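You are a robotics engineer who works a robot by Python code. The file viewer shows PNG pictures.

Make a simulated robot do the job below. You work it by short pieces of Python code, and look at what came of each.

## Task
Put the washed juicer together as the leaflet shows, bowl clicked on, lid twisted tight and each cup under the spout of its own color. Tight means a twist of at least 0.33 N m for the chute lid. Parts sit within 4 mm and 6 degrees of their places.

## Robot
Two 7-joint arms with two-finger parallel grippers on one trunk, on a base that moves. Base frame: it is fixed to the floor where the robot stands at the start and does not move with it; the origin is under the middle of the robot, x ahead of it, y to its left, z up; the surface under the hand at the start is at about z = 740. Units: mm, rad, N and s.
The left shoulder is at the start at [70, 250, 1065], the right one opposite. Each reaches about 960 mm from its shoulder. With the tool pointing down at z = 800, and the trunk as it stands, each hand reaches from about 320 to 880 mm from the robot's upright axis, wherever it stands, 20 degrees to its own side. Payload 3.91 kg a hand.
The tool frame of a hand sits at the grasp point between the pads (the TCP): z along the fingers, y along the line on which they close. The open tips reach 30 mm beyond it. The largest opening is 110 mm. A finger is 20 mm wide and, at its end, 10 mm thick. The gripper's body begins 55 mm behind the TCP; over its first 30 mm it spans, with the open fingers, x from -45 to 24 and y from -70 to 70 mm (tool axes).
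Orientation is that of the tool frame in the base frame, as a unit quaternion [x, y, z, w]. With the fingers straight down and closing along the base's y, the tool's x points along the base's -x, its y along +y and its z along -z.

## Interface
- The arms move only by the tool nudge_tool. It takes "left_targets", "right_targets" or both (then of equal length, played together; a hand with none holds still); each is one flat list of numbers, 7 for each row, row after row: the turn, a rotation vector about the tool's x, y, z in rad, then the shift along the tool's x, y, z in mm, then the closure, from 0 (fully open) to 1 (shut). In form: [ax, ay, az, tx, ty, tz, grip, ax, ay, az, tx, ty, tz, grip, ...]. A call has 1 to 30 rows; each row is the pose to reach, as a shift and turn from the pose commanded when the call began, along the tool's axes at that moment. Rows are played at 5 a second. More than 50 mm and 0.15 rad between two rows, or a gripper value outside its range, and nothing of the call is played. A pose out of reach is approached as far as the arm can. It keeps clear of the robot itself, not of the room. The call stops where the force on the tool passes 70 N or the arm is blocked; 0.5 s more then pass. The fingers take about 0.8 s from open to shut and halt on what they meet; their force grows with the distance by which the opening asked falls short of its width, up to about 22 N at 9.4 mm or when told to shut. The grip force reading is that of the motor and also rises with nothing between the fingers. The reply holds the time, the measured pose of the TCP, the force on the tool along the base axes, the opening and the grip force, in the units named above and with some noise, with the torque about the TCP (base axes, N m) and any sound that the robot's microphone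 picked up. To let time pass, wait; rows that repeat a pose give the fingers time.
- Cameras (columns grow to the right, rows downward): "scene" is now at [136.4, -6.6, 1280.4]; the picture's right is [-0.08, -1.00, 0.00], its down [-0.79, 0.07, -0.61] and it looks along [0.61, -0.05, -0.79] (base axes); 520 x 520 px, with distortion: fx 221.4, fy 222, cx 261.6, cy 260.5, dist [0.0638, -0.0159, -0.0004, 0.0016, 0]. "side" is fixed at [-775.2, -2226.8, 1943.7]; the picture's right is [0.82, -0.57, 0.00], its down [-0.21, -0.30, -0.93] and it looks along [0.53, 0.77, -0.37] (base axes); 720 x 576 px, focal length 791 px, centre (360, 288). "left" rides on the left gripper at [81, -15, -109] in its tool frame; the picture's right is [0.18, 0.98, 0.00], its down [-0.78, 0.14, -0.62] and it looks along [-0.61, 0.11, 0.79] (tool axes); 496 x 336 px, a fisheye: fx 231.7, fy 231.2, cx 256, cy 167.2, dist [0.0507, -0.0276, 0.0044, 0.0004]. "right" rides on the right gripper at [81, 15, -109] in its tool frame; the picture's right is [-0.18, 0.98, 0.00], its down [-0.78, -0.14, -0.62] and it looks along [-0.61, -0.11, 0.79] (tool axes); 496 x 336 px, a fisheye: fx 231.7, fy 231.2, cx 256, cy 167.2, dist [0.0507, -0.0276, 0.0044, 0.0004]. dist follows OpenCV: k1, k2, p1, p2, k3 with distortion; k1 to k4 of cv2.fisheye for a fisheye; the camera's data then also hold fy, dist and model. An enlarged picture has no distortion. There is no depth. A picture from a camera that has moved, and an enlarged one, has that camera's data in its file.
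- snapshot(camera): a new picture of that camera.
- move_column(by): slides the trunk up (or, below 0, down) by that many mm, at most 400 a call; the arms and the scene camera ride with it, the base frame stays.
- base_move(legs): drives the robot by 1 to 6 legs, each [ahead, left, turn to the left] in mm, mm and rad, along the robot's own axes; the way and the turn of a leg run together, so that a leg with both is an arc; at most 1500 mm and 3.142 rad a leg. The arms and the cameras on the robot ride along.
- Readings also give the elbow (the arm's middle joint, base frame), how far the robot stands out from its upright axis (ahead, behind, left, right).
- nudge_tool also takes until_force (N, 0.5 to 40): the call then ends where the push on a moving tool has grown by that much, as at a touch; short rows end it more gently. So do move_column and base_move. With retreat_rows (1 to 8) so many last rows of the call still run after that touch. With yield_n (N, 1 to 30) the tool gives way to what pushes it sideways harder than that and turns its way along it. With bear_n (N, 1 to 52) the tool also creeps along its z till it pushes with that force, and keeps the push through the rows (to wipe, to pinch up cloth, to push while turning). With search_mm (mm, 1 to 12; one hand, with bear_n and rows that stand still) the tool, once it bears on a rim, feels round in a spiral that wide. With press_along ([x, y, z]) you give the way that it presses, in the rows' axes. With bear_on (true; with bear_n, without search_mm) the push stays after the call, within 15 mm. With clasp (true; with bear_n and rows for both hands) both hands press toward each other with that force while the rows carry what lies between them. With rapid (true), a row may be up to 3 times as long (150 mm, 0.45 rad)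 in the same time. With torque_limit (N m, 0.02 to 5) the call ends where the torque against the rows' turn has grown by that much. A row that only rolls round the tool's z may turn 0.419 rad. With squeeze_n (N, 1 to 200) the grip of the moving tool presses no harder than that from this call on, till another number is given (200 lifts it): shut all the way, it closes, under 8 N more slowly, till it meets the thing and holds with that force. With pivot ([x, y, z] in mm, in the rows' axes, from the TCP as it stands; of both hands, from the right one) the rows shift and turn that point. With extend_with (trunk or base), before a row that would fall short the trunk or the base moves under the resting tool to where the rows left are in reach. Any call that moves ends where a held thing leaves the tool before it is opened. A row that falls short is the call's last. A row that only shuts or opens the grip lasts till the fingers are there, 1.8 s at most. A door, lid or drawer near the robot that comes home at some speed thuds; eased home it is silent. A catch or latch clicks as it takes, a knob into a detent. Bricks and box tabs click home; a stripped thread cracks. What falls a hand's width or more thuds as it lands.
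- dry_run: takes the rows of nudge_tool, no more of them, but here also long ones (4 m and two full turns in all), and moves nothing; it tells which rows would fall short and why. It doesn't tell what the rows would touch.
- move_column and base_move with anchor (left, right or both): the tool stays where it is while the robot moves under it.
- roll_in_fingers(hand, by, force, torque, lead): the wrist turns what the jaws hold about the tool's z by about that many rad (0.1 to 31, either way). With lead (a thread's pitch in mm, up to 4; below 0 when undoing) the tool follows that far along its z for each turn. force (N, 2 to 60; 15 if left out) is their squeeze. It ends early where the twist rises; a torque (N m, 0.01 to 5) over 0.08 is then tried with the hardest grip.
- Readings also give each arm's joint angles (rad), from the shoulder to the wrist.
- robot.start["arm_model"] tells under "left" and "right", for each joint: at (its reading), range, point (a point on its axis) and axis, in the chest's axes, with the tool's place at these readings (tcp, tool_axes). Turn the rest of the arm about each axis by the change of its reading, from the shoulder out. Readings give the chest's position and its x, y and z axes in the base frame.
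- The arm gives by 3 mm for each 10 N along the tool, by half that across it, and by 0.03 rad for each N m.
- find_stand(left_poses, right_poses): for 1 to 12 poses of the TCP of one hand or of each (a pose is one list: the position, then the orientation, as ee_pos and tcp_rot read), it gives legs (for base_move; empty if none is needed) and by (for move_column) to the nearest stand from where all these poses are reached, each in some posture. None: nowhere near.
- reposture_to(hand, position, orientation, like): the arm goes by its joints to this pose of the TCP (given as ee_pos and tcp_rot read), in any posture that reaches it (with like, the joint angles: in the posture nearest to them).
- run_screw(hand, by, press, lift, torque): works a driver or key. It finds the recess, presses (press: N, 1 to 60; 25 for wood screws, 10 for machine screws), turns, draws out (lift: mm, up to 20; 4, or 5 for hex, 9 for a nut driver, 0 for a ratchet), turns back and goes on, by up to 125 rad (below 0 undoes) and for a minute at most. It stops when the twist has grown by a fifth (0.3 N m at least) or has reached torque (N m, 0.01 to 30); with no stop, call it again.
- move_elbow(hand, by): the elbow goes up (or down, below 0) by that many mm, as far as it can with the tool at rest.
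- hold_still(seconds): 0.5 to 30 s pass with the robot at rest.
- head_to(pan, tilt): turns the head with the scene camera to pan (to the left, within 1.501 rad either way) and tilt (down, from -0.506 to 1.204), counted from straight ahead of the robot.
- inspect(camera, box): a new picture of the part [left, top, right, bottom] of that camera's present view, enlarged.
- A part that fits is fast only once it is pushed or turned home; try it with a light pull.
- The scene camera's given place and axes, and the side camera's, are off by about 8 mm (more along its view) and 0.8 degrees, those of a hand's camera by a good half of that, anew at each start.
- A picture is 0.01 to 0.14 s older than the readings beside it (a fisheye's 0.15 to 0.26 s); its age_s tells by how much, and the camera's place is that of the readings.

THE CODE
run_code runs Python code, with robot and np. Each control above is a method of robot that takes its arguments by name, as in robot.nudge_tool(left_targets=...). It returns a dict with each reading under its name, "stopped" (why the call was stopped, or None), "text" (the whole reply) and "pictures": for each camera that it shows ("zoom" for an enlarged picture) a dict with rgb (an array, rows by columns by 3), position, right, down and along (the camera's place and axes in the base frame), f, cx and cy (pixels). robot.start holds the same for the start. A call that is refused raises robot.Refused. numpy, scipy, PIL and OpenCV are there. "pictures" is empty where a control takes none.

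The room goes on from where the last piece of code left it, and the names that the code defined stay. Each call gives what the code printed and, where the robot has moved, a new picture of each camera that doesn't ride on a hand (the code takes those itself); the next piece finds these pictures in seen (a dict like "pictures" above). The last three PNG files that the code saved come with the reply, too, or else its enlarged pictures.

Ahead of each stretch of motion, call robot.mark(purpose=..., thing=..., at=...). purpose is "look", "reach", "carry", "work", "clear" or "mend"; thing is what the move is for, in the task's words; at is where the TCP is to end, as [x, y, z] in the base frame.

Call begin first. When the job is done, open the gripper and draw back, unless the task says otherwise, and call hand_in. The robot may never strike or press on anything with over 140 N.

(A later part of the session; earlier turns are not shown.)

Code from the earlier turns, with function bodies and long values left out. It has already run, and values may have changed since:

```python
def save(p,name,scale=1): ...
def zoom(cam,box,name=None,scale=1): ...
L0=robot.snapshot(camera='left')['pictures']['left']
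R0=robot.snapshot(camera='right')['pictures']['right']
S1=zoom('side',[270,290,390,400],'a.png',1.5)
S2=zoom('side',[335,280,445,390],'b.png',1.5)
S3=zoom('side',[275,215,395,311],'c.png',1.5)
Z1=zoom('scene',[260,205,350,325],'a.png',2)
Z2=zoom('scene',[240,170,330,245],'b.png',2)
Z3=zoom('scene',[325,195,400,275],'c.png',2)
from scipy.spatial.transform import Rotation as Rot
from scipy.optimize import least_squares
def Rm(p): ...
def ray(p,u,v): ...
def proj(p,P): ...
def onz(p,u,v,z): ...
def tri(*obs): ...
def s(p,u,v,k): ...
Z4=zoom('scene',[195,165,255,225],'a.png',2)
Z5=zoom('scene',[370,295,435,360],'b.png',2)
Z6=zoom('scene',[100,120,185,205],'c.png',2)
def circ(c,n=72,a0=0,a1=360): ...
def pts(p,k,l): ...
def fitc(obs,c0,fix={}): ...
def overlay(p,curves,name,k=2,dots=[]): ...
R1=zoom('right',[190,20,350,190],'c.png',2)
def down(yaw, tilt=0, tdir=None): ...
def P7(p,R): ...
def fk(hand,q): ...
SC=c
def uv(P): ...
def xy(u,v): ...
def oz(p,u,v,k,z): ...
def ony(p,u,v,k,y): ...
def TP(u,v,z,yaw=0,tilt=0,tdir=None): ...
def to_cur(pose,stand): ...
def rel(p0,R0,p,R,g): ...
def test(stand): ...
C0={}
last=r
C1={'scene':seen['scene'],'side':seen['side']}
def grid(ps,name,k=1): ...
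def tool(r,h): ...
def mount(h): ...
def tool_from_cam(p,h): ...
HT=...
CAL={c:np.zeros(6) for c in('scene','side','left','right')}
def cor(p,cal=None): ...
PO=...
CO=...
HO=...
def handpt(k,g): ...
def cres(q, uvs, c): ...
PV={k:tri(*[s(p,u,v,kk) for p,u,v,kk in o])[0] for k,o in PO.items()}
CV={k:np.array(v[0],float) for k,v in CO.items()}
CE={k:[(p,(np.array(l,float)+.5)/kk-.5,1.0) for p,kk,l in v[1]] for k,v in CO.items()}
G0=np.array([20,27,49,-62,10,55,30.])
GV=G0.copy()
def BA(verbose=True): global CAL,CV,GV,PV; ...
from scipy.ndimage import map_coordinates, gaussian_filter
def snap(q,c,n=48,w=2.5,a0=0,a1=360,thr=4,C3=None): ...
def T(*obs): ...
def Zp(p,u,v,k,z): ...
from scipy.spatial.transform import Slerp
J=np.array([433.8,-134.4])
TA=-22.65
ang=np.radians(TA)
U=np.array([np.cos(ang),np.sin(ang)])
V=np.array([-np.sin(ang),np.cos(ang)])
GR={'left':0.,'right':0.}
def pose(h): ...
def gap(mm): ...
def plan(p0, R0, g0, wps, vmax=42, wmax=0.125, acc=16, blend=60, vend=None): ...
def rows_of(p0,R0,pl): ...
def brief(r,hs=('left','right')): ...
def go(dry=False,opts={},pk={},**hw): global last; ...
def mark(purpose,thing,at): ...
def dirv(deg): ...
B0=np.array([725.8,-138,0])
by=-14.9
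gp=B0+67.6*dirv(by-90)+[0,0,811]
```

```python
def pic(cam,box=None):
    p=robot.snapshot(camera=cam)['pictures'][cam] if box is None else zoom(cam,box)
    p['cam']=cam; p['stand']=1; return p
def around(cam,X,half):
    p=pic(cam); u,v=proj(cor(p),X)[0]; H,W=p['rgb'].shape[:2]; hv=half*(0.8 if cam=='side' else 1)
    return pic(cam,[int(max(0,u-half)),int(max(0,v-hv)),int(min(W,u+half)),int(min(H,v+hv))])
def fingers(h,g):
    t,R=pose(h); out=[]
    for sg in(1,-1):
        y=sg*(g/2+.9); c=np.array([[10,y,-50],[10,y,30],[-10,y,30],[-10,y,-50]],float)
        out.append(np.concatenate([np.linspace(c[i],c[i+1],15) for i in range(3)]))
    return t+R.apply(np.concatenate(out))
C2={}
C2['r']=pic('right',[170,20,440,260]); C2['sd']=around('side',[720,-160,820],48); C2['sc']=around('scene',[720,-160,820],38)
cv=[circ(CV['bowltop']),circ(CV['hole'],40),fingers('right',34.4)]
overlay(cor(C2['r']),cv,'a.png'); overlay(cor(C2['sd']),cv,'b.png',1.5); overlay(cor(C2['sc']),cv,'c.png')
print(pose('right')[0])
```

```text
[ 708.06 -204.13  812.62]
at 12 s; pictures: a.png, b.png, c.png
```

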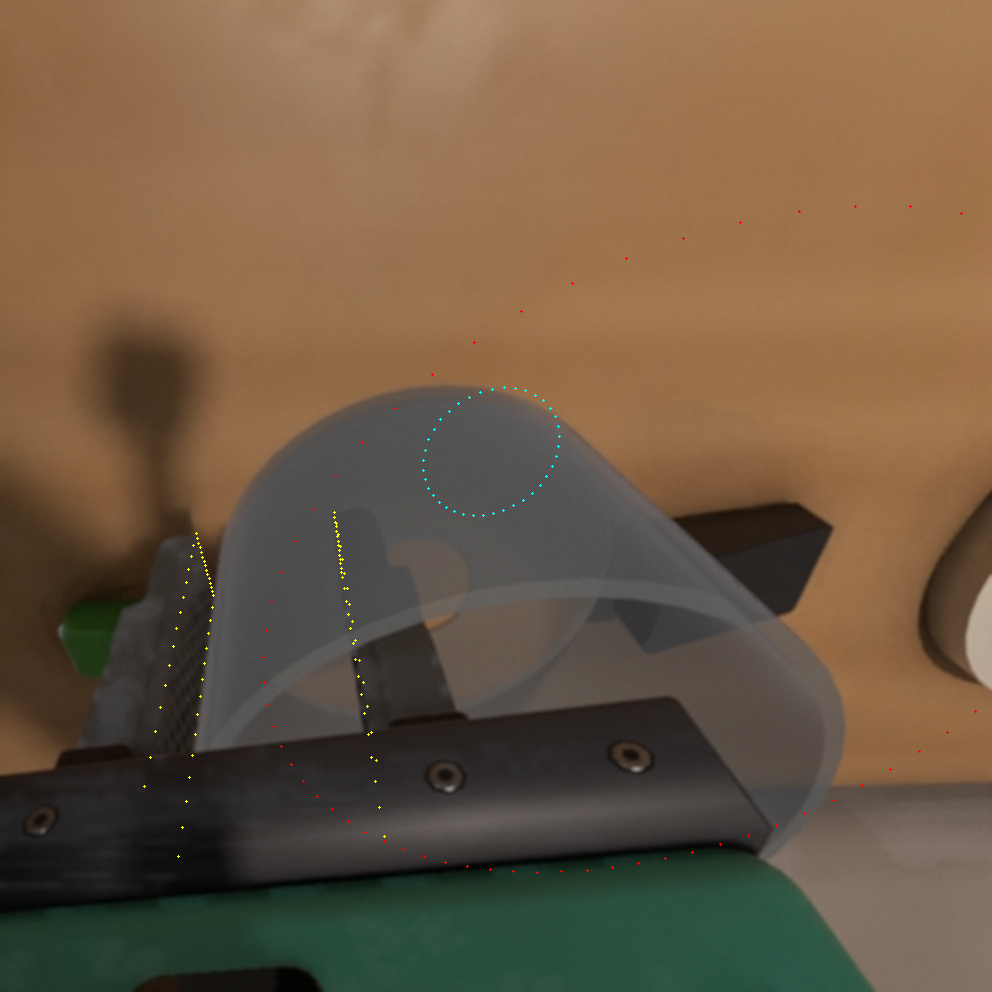

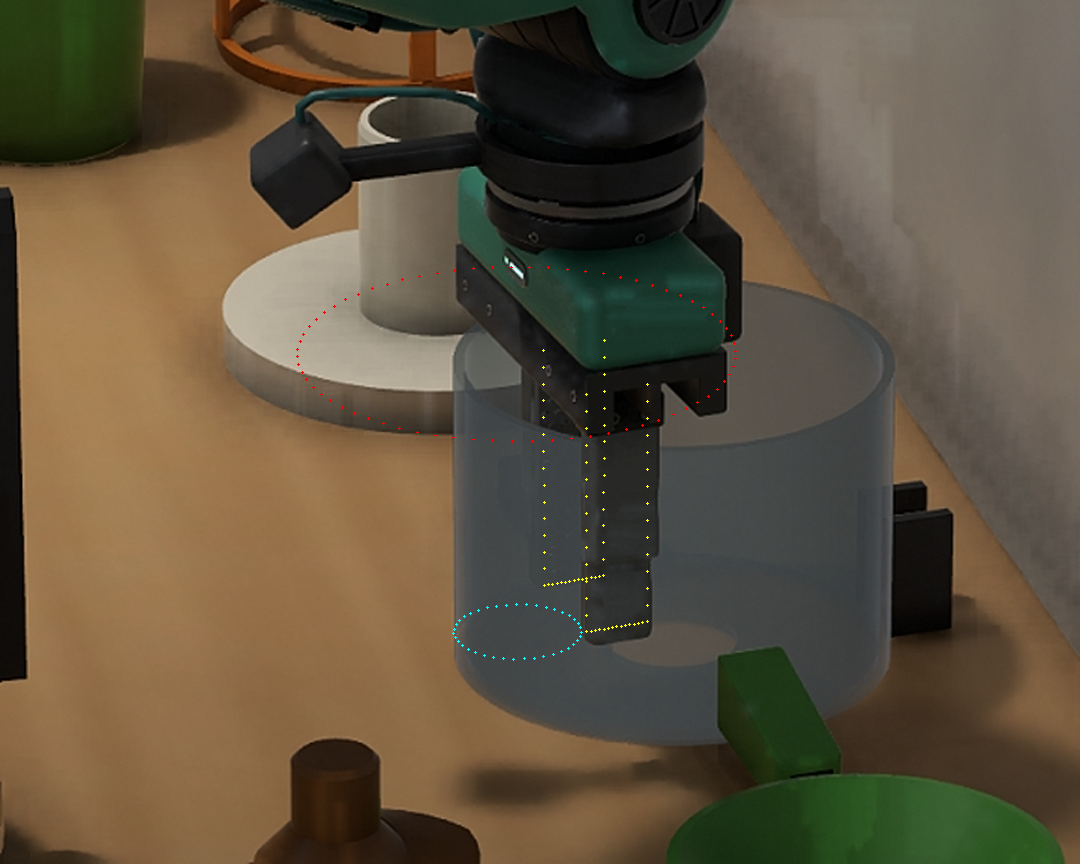

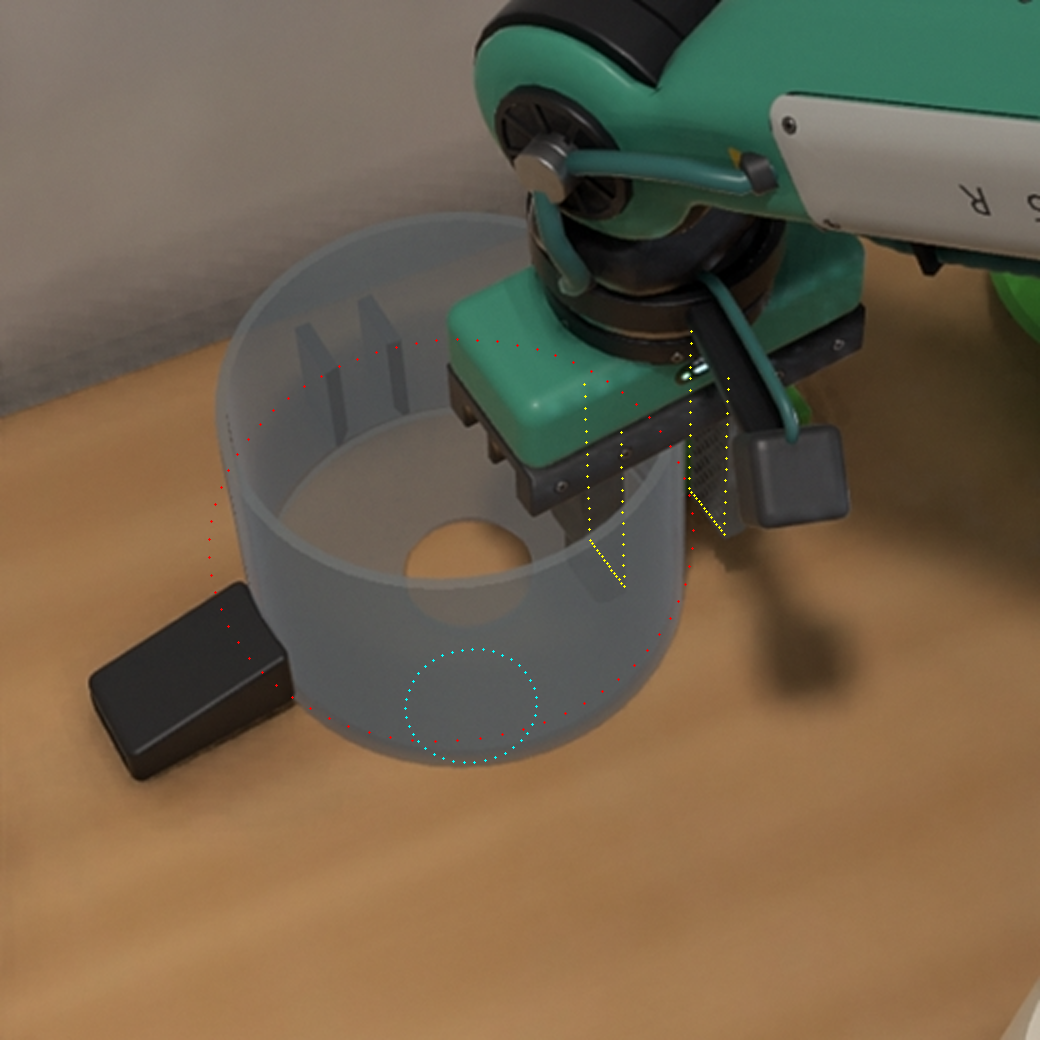

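```python
def cp(p,k,l): return pts(cor(p),k,l)
c,e=fitc(cp(C2['sc'],2,[(216,410),(455,212),(430,589),(300,548),(600,548)])+cp(C2['sd'],1.5,[(453,365),(895,365),(720,447),(800,297)])+cp(C2['r'],2,[(570,578),(846,725),(400,610),(760,615)]),[770,-160,840,69]); print(c,e)
h_,e=fitc(cp(C2['sc'],2,[(405,572),(467,518),(465,626),(528,560)])+cp(C2['sd'],1.5,[(737,643),(675,666),(613,644)]),[770,-160,743,20.4]); print(h_,e)
print('black tip',T((C2['sc'],91,682,2),(C2['r'],795,608,2)),T((C2['sc'],136,752,2),(C2['r'],832,528,2)))
print('fork',T((C2['sc'],302,325,2),(C2['sd'],923,483,1.5)),T((C2['sc'],364,297,2),(C2['sd'],949,509,1.5)))
t0,R0_=HT[('right',1)]
for p,R,g in plan(t0,Rot.from_matrix(R0_),0,[(gp+[0,0,190],down(by),gap(34),110),(gp,down(by),gap(34))],vend=8): print(p,round(g,2))
print(last['text'])
```

```text
[ 762.01 -172.47  839.63   68.7 ] 1.31
[ 762.27 -172.27  742.89   20.06] 0.44
black tip (array([811.26, -59.45, 758.05]), [1.7, 1.7]) (array([781.48, -52.08, 759.15]), [1.3, 1.3])
fork (array([ 850.74, -186.98,  779.42]), [0.0, 0.0]) (array([ 844.22, -208.56,  779.92]), [0.0, 0.0])
[ 453.08 -105.17 1376.12] 0.02
[ 469.08 -111.32 1352.62] 0.06
[ 491.63 -119.99 1319.48] 0.12
[ 514.52 -128.79 1285.85] 0.18
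[ 537.41 -137.59 1252.23] 0.24
[ 560.3  -146.39 1218.6 ] 0.3
[ 583.19 -155.19 1184.97] 0.36
[ 606.08 -163.99 1151.34] 0.42
[ 628.97 -172.79 1117.71] 0.48
[ 651.81 -181.57 1084.04] 0.54
[ 672.17 -189.39 1048.63] 0.6
[ 688.31 -195.6  1010.8 ] 0.67
[ 699.79 -200.01  971.07] 0.69
[ 706.44 -202.57  930.09] 0.69
[ 708.42 -203.33  890.31] 0.69
[ 708.42 -203.33  858.07] 0.69
[ 708.42 -203.33  833.97] 0.69
[ 708.42 -203.33  818.16] 0.69
[ 708.42 -203.33  811.  ] 0.69
clock: 11.6
left_ee_pos: [875.3, 67.7, 1371.9]
left_tcp_rot: [0.358, 0.934, 0.0, -0.001]
left_wrist_force: [-0.6, -0.1, -0.2]
left_ft_torque: [0.0, -0.01, 0.02]
left_finger_gap: 110.1
left_finger_force: 0.1
left_joint angles: [1.745, 0.752, -1.239, 1.578, 1.714, -2.016, 0.881]
left_elbow: [866.1, 404.2, 1399.3]
right_ee_pos: [709.1, -202.8, 810.5]
right_tcp_rot: [0.127, 0.992, 0.001, 0.002]
right_wrist_force: [0.6, -0.6, -0.3]
right_ft_torque: [0.01, -0.02, 0.02]
right_finger_gap: 34.4
right_finger_force: 0.0
right_joint angles: [1.133, 0.15, -1.759, 0.935, -1.799, 1.114, -2.74]
right_elbow: [375.1, -230.8, 1172.4]
right joints allow a turn about the tool's z of: [5.934, -0.175]
trunk travel left (down, up): [-778.0, 162.0]
robot x, y, heading: [249.3, 276.0, -0.734]
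stands out: [717.0, 290.0, 593.0, 370.0]
chest position: [255.4, 270.8, 1342.0]
chest axes: [[0.7415, -0.6709, -0.0045], [0.6709, 0.7415, -0.0009], [0.0039, -0.0024, 1.0]]
head pan, tilt: [-0.086, 0.908]
at 12 s; pictures: none, as the robot has not moved
```

```python
B1=np.array([762.1,-172.4,0]); gy=-37
gp=B1+67.5*dirv(gy-90)+[0,0,812]
mark('reach','bowl',gp)
def hold(h,g,**o):
    global last
    last=robot.nudge_tool(**{h+'_targets':[0,0,0,0,0,0,g]},**o); GR[h]=g; brief(last,[h]); return last
p0,R0_=pose('right')
pl=plan(p0,R0_,GR['right'],[(gp,down(gy),GR['right'])]); pl.append((gp,down(gy),1.0))
last=robot.nudge_tool(right_targets=rows_of(p0,R0_,pl)); GR['right']=1.; brief(last,['right'])
C3={}
C3['r']=pic('right',[170,20,440,260]); C3['sd']=around('side',[750,-180,820],48); C3['sc']=around('scene',[750,-180,820],38)
cv=[circ([B1[0],B1[1],839.8,68.9]),circ([B1[0],B1[1],743,20.35],40),fingers('right',1)]
overlay(cor(C3['r']),cv,'a.png'); overlay(cor(C3['sd']),cv,'b.png',1.5); overlay(cor(C3['sc']),cv,'c.png')
PG=pose('right'); print(PG[0],gp)
```

```text
right pos [723.5, -226.4, 811.2] F [0.4, -0.7, -0.4] T [0.09, -0.13, 0.01] gap 3.4 gf 22.1 q [1.124, 0.106, -1.719, 0.801, -1.778, 1.126, -2.449] elbow [384.3, -219.0, 1171.3]
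stopped: None | clock 13.6 | ["right joints allow a turn about the tool's z of: [5.585, -0.524]"]
[ 721.24 -226.87  814.01] [ 721.48 -226.31  812.  ]
at 14 s; pictures: scene, side, a.png, b.png, c.png
```

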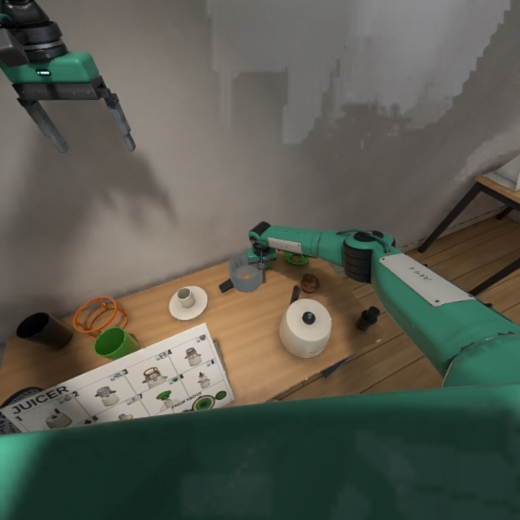

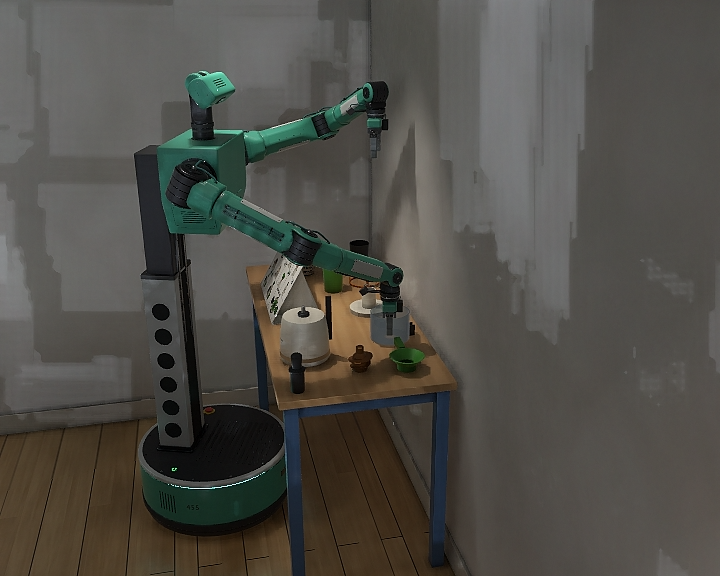

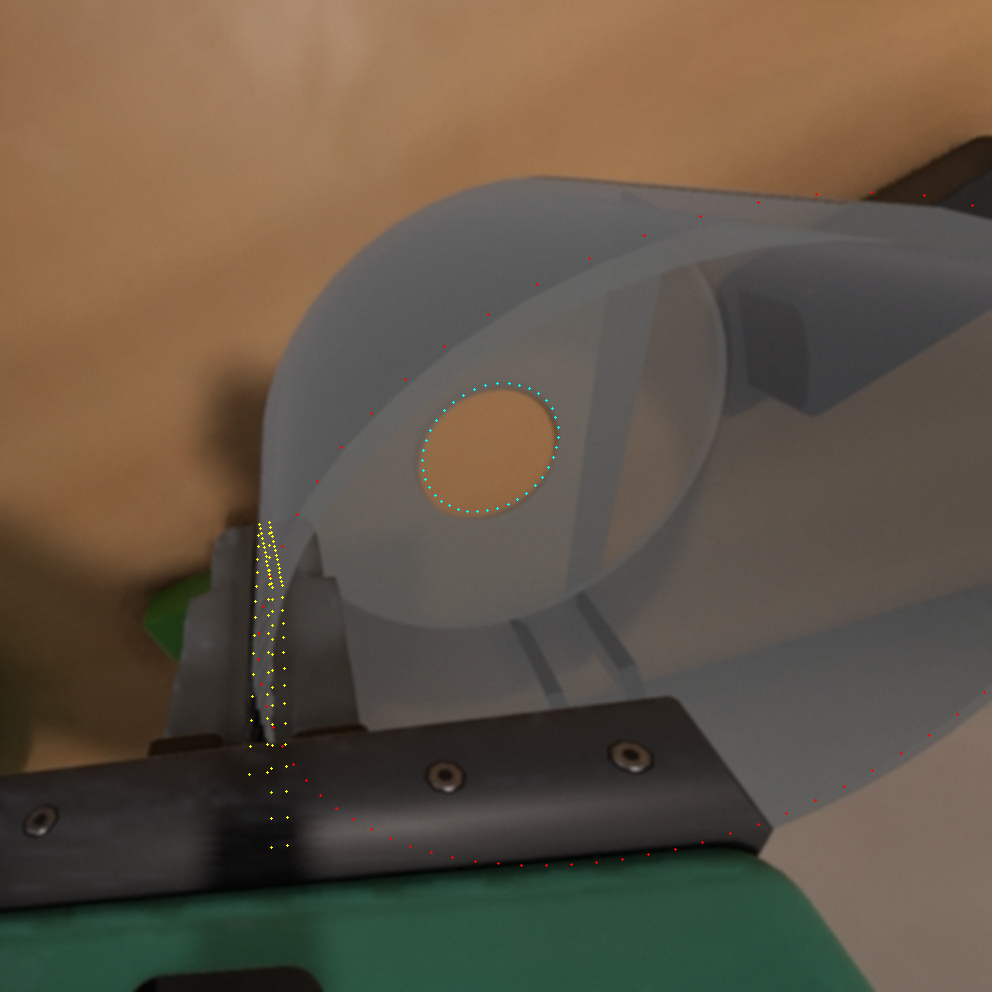

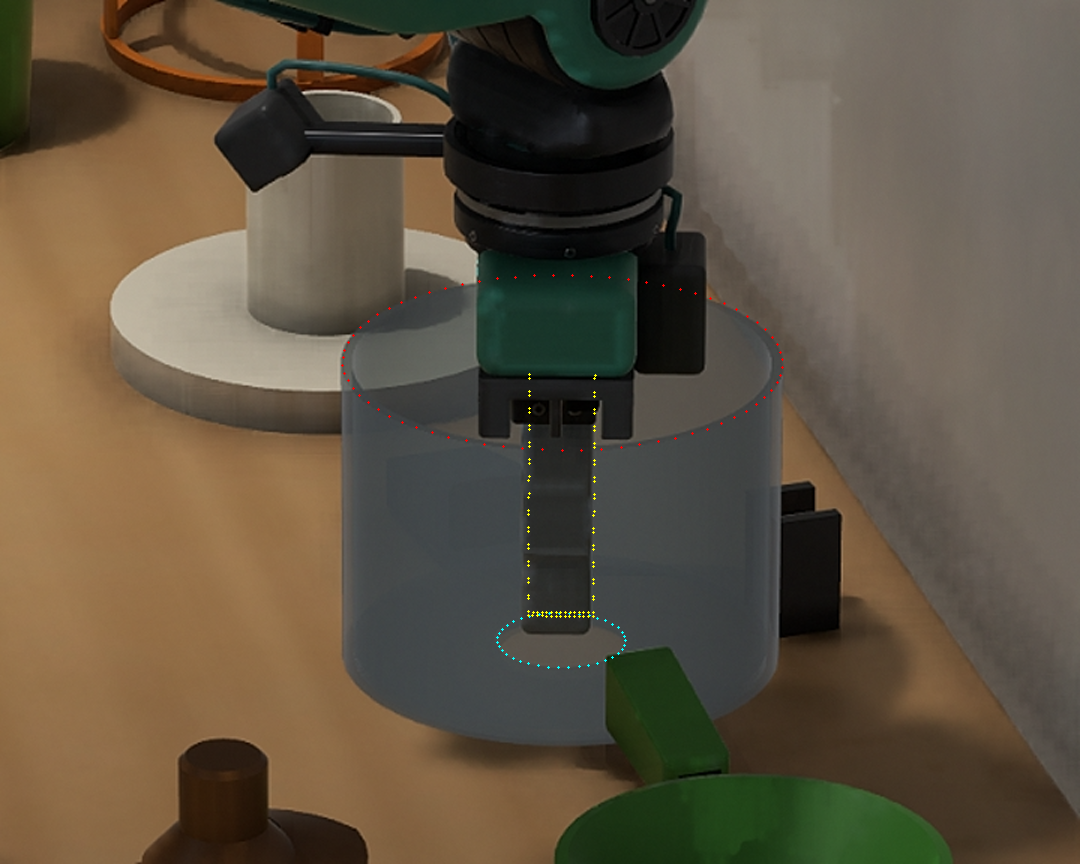

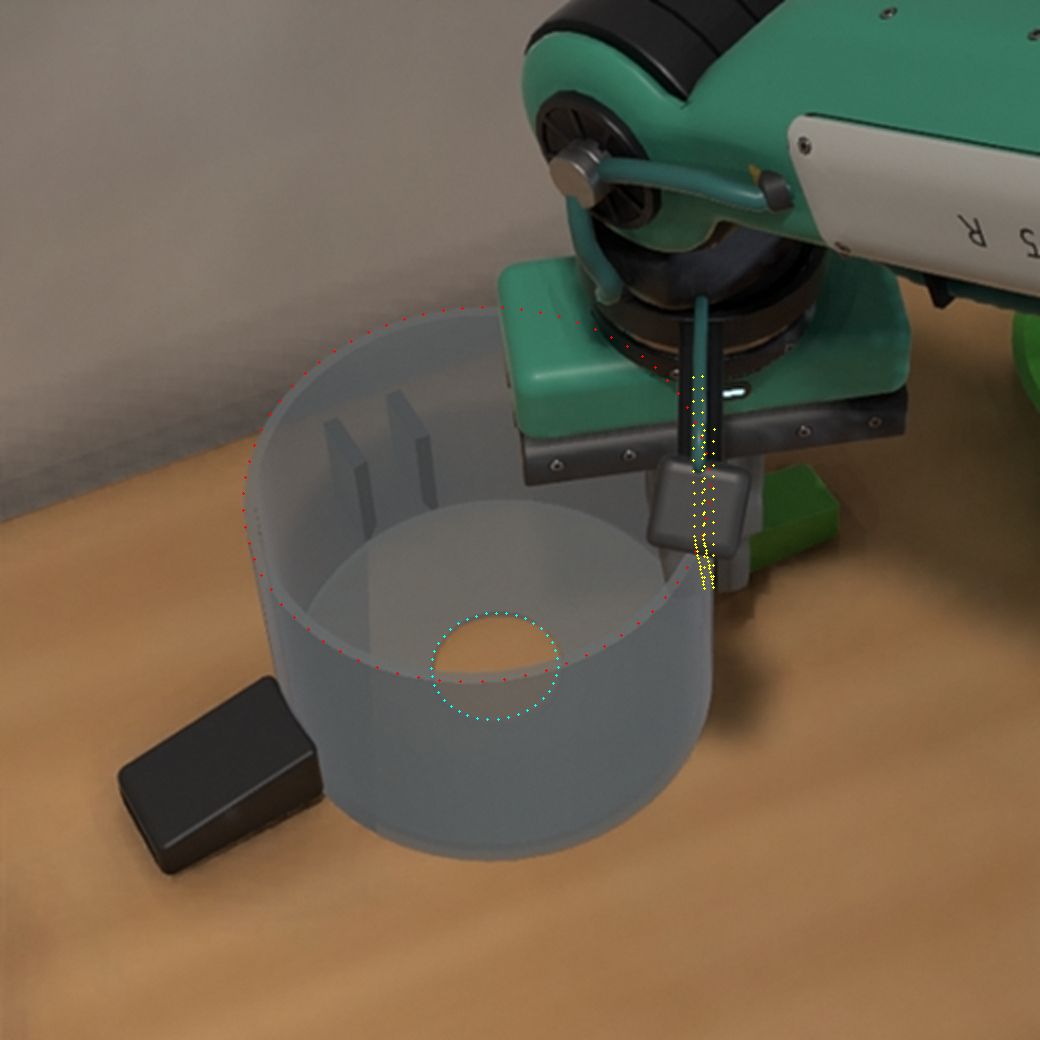

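```python
fl=T((C3['sc'],330,420,2),(C3['sd'],811,483,1.5))[0]; fr=T((C3['sc'],393,392,2),(C3['sd'],838,510,1.5))[0]
bt=(Zp(C3['sc'],120,775,2,758.3)+Zp(C3['sc'],165,846,2,758.3))/2; gt=(Zp(C3['sc'],808,465,2,756)+Zp(C3['sc'],838,506,2,756))/2
hd=np.degrees(np.arctan2(*(bt-gt)[1::-1]))-90; m=(fl+fr)/2-B1
print(hd,np.degrees(np.arctan2(m[1],m[0])),(bt+gt)/2)
CMD={}
def meas(h,r=None):
    t,R=pose(h); t2,R2=tool(r or last,h); return (t+t2)/2, Rot.concatenate([R,R2]).mean()
CMD['right']=meas('right'); CMD['left']=meas('left')
def go(dry=False,opts={},pk={},gain=0.35,then=None,**hw):
    global last
    PL={h:plan(*CMD[h],GR[h],hw[h],**pk) for h in hw}
    N=max(len(v) for v in PL.values())
    for h in PL: PL[h]+= [PL[h][-1]]*(N-len(PL[h]))
    if then:
        for h in PL: PL[h].append((PL[h][-1][0],PL[h][-1][1],then.get(h,PL[h][-1][2])))
        N+=1
    assert N<=30,('rows',N)
    a={h+'_targets':rows_of(*CMD[h],PL[h]) for h in hw}
    t=robot.dry_run(**a)['text']
    if dry or 'every row is in reach' not in t:
        print('DRY',N,'rows:',t); return None
    last=robot.nudge_tool(**a,**opts); brief(last,list(hw))
    for h in hw:
        GR[h]=PL[h][-1][2]; t,R=meas(h); e=t-PL[h][-1][0]; w=(R*PL[h][-1][1].inv()).as_rotvec(); print(h,'meas',t,'err',e,np.degrees(w))
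        CMD[h]=(t,R) if last['stopped'] or np.linalg.norm(e)>8 else (PL[h][-1][0]+gain*e,Rot.from_rotvec(gain*w)*PL[h][-1][1])
    return last
J3=np.array([J[0],J[1],0]); y1=gy+(TA-hd)
tp=J3+67.5*dirv(y1-90); print(y1,tp)
mid=gp+(tp-gp)*0.3; mid[2]=1075
mark('carry','bowl',tp+[0,0,1036])
go(right=[(gp+[0,0,90],down(gy),1,60),(mid,down(gy-2),1,70),(tp+[0,0,1068],down(y1),1,30),(tp+[0,0,1036],down(y1),1)],pk=dict(vend=8,vmax=38))
```

```text
-16.190414695467055 -16.825326524481902 [ 760.88 -173.24  757.15]
-43.45958530453294 [ 387.37 -183.4     0.  ]
right pos [385.3, -184.7, 1034.2] F [0.7, 0.1, -2.3] T [-0.12, 0.14, 0.02] gap 3.4 gf 22.2 q [1.382, 1.061, -1.744, 2.297, -1.873, 1.382, -1.848] elbow [61.4, -349.9, 1297.0]
stopped: None | clock 18.0 | ["right joints allow a turn about the tool's z of: [4.887, -1.222]"]
right meas [ 385.63 -184.65 1033.9 ] err [-1.74 -1.25 -2.1 ] [ 0.01 -0.08  0.18]
at 18 s; pictures: scene, side
```

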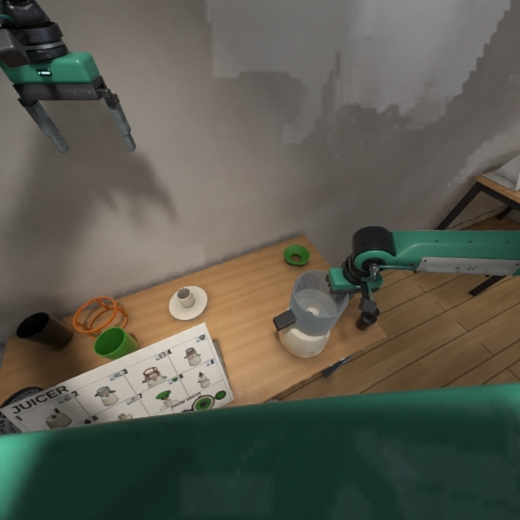

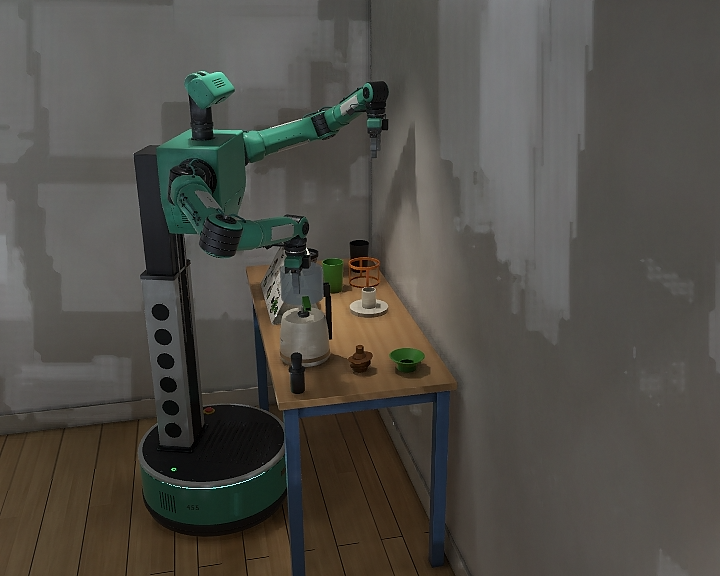

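```python
C4={}
C4['r']=pic('right',[170,20,440,260]); C4['sd']=around('side',[450,-140,975],48); C4['sc']=around('scene',[450,-140,975],46)
zb=1034-72
cv=[circ([J[0],J[1],zb+99.8,68.9]),circ([J[0],J[1],zb+3,20.35],40),circ(CV['basetop']),circ([J[0],J[1],zb,68.9])]
dots=[PV['shaft'],PV['post']]
overlay(cor(C4['r']),cv,'a.png',2,dots); overlay(cor(C4['sd']),cv,'b.png',1.5,dots); overlay(cor(C4['sc']),cv,'c.png',2,dots)
```

```text
at 18 s; pictures: a.png, b.png, c.png
```

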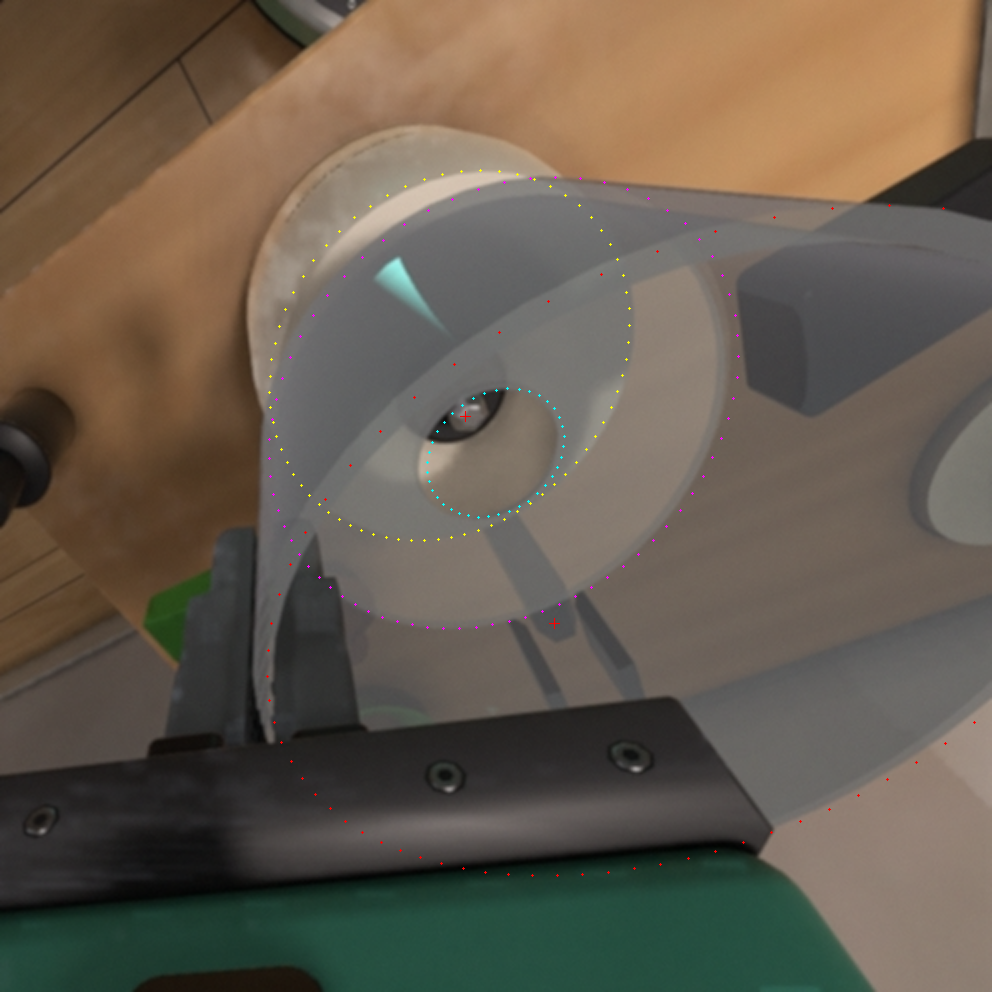

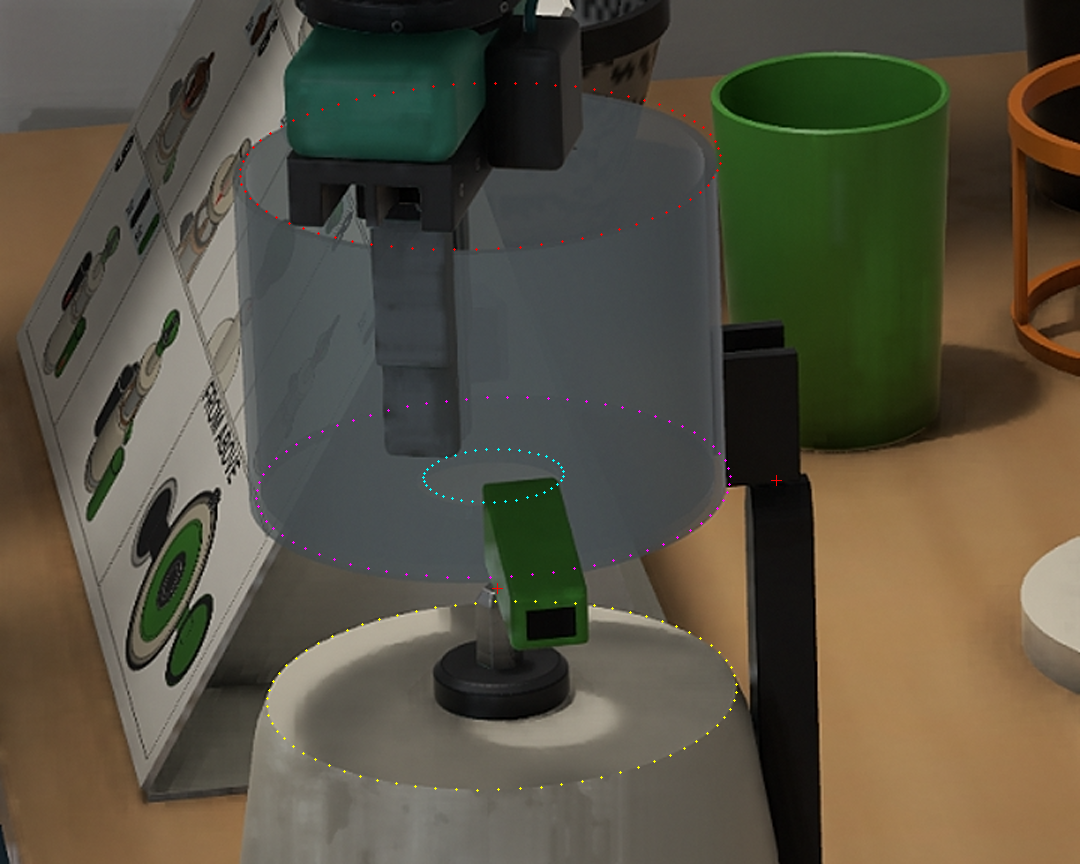

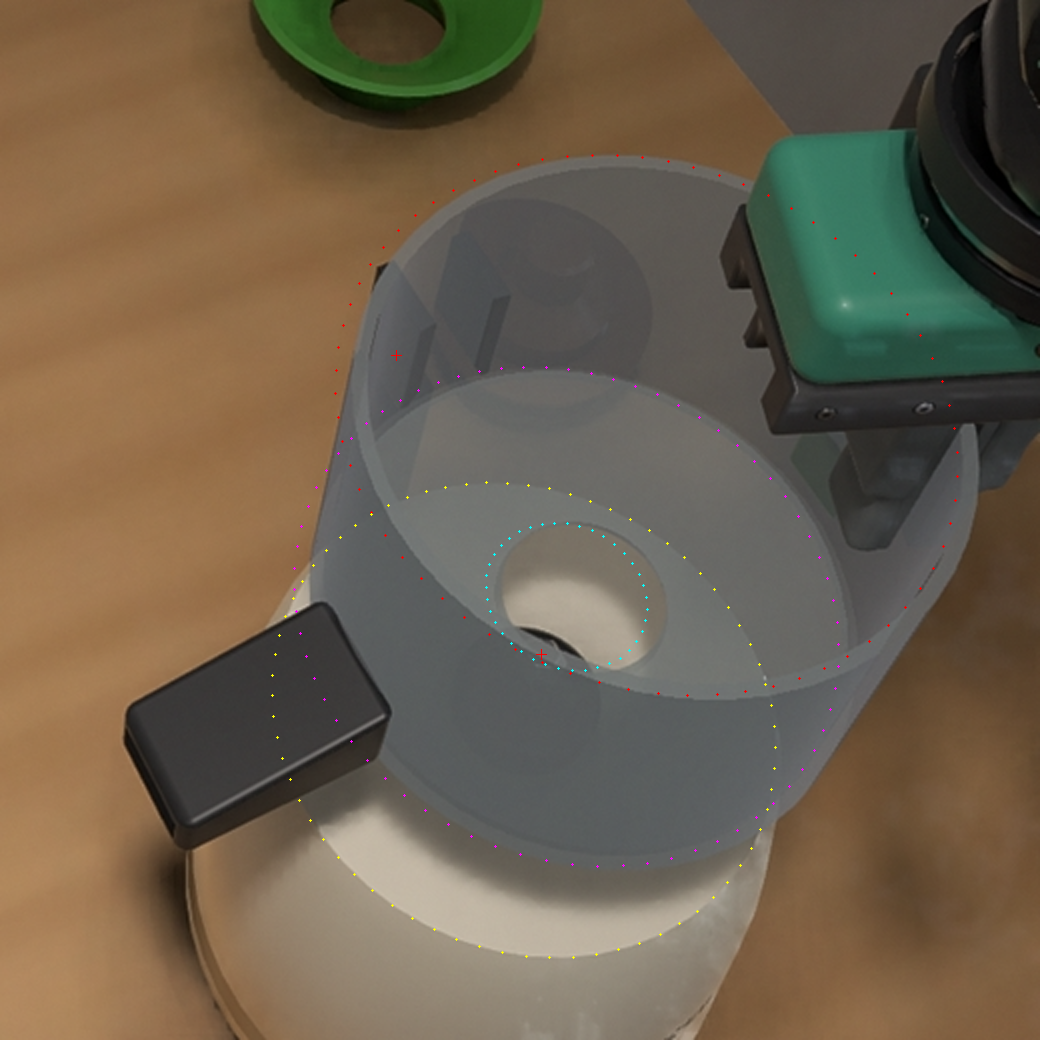

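```python
def cres3(q,uvs,c,n,r):
    # signed pixel distance from a circle with centre c, normal n
    o=q['position']; d=np.c_[(uvs[:,0]-q['cx'])/q['f'],(uvs[:,1]-q['cy'])/q['f'],np.ones(len(uvs))]@Rm(q).T; d/=np.linalg.norm(d,axis=1)[:,None]
    L=((c-o)@n)/(d@n); v=o+d*L[:,None]-c; rr=np.linalg.norm(v,axis=1); e=v/rr[:,None]
    m=np.cross(np.cross(n,e),d); m/=np.linalg.norm(m,axis=1)[:,None]
    return (rr-r)*np.abs((m*e).sum(1))/L*q['f']
def U2(l,k): return (np.array(l,float)+.5)/k-.5
def fitbody(obs,c0,refs=[],tilt=True,sig=1.0,zfix=None):
    # obs: (pic,uvs,dz,r) circles on the body; refs: (pic,uvs,circle) known circles that pin each picture
    ps={id(o[0]):o[0] for o in obs}; ks=list(ps); Q={k:cor(ps[k]) for k in ks}
    def res(x):
        n=np.array([x[3],x[4],1.]); n/=np.linalg.norm(n); out=[x[3:5]*(2 if tilt else 1e4)]; QQ={}
        if zfix is not None: out.append([(x[2]-zfix)*5])
        for i,k in enumerate(ks):
            q=dict(Q[k]); dd=x[5+3*i:8+3*i]; q['position']=q['position']+dd; QQ[k]=q; out.append(dd/(sig*(1.2 if ps[k]['cam'] in('left','right') else 0.7)))
        for p,uvs,dz,r in obs: out.append(cres3(QQ[id(p)],uvs,x[:3]+dz*n,n,r)*min(1,np.sqrt(8/len(uvs))))
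        for p,uvs,c in refs: out.append(cres3(QQ[id(p)],uvs,np.array(c[:3]),np.array([0,0,1.]),c[3])*min(1,np.sqrt(12/len(uvs))))
        return np.concatenate(out)
    r=least_squares(res,np.r_[c0,0,0,np.zeros(3*len(ks))],loss='soft_l1')
    print('centre',r.x[:3],'uv',uv(r.x),'lean deg x,y',np.degrees(r.x[3:5]),'cam shifts',r.x[5:],'rms',round(float(np.sqrt(np.mean(r.fun**2))),2)); return r.x[:5]
bt_=CV['basetop']
obs=[(C4['sc'],U2([(497,590),(665,608),(570,521)],2),3,20.35),(C4['sc'],U2([(353,380),(630,155),(979,490),(720,700),(500,630),(450,208)],2),99.8,68.9),
 (C4['sd'],U2([(233,178),(719,160),(480,251),(640,222)],1.5),99.8,68.9),(C4['sd'],U2([(250,500),(480,582),(350,568),(640,558)],1.5),0,68.5),
 (C4['r'],U2([(417,470),(557,435),(470,516)],2),3,20.35),(C4['r'],U2([(505,388)],2),0,20.35)]
refs=[(C4['sc'],U2([(550,957),(400,905),(720,903),(330,836)],2),bt_),(C4['sd'],U2([(267,702),(737,685),(500,790),(340,629)],1.5),bt_),(C4['r'],U2([(485,171),(390,193)],2),bt_)]
x=fitbody(obs,[432,-137,962],refs)
print('fork',T((C4['sc'],510,296,2),(C4['r'],556,690,2)))
zb=x[2]
a=(Zp(C4['sc'],127,712,2,zb+18.3)+Zp(C4['sc'],186,826,2,zb+18.3))/2; print('black tip uv',uv(a),np.degrees(np.arctan2(*(uv(a)-uv(x)))))
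print('fork inner ends',uv(Zp(C4['sc'],502,297,2,zb+39.5)),uv(Zp(C4['sc'],428,328,2,zb+39.5)))
print('fork bottom roots (hand)',uv(Zp(C4['r'],516,620,2,zb+1)),uv(Zp(C4['r'],582,593,2,zb+1)),'post',uv(PV['post']))
```

```text
centre [ 431.45 -136.14  961.84] uv [-1.5  -2.52] lean deg x,y [-0.15  0.25] cam shifts [ 1.16  1.04 -0.45  0.07  0.1  -0.09 -0.14 -0.   -0.22] rms 1.18
fork (array([ 486.24, -170.49, 1006.38]), [1.3, 1.3])
black tip uv [ -3.14 119.15] -0.7734589345180453
fork inner ends [ 66.31 -14.68] [66.07  7.6 ]
fork bottom roots (hand) [ 67.31 -12.88] [67.31 11.25] post [83.76  0.  ]
at 18 s; pictures: none, as the robot has not moved
```

```python
def duv(du,dv,dz=0): d=du*U+dv*V; return np.array([d[0],d[1],dz])
def about(h,piv,deg,shift=np.zeros(3),rv=None):
    p,R=CMD[h]; Q=Rot.from_euler('z',deg,degrees=True) if rv is None else Rot.from_rotvec(rv)
    return np.array(piv)+Q.apply(p-piv)+shift, Q*R
p1,R1_=about('right',np.array([431.4,-136.3,962]),-0.4,duv(1.6,2.8))
mark('carry','bowl',p1+[0,0,-53])
go(right=[(p1+[0,0,-6],R1_,1,4),(p1+[0,0,-53],R1_,1)],opts=dict(until_force=8),pk=dict(vmax=12,acc=6))
C5={}
C5['r']=pic('right',[200,70,360,230]); C5['sd']=around('side',[450,-140,940],40); C5['sc']=around('scene',[450,-140,930],42)
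zb=962-53
cv=[circ([J[0],J[1],zb+99.8,68.9]),circ([J[0],J[1],zb+3,20.35],40),circ(CV['basetop']),circ([J[0],J[1],904.5,19.8],40)]
overlay(cor(C5['r']),cv,'a.png',2,dots); overlay(cor(C5['sd']),cv,'b.png',1.5,dots); overlay(cor(C5['sc']),cv,'c.png',2,dots)
```

```text
right pos [387.9, -181.8, 979.9] F [-0.8, 0.0, -3.2] T [-0.17, 0.11, -0.05] gap 3.4 gf 22.1 q [1.281, 1.021, -1.785, 2.236, -1.991, 1.309, -1.822] elbow [72.2, -347.6, 1273.7]
stopped: None | clock 20.6 | ["right joints allow a turn about the tool's z of: [5.236, -1.222]"]
right meas [ 387.87 -181.09  980.55] err [-1.12  0.46 -1.72] [ 0.03 -0.1  -0.13]
at 21 s; pictures: scene, side, a.png, b.png, c.png
```

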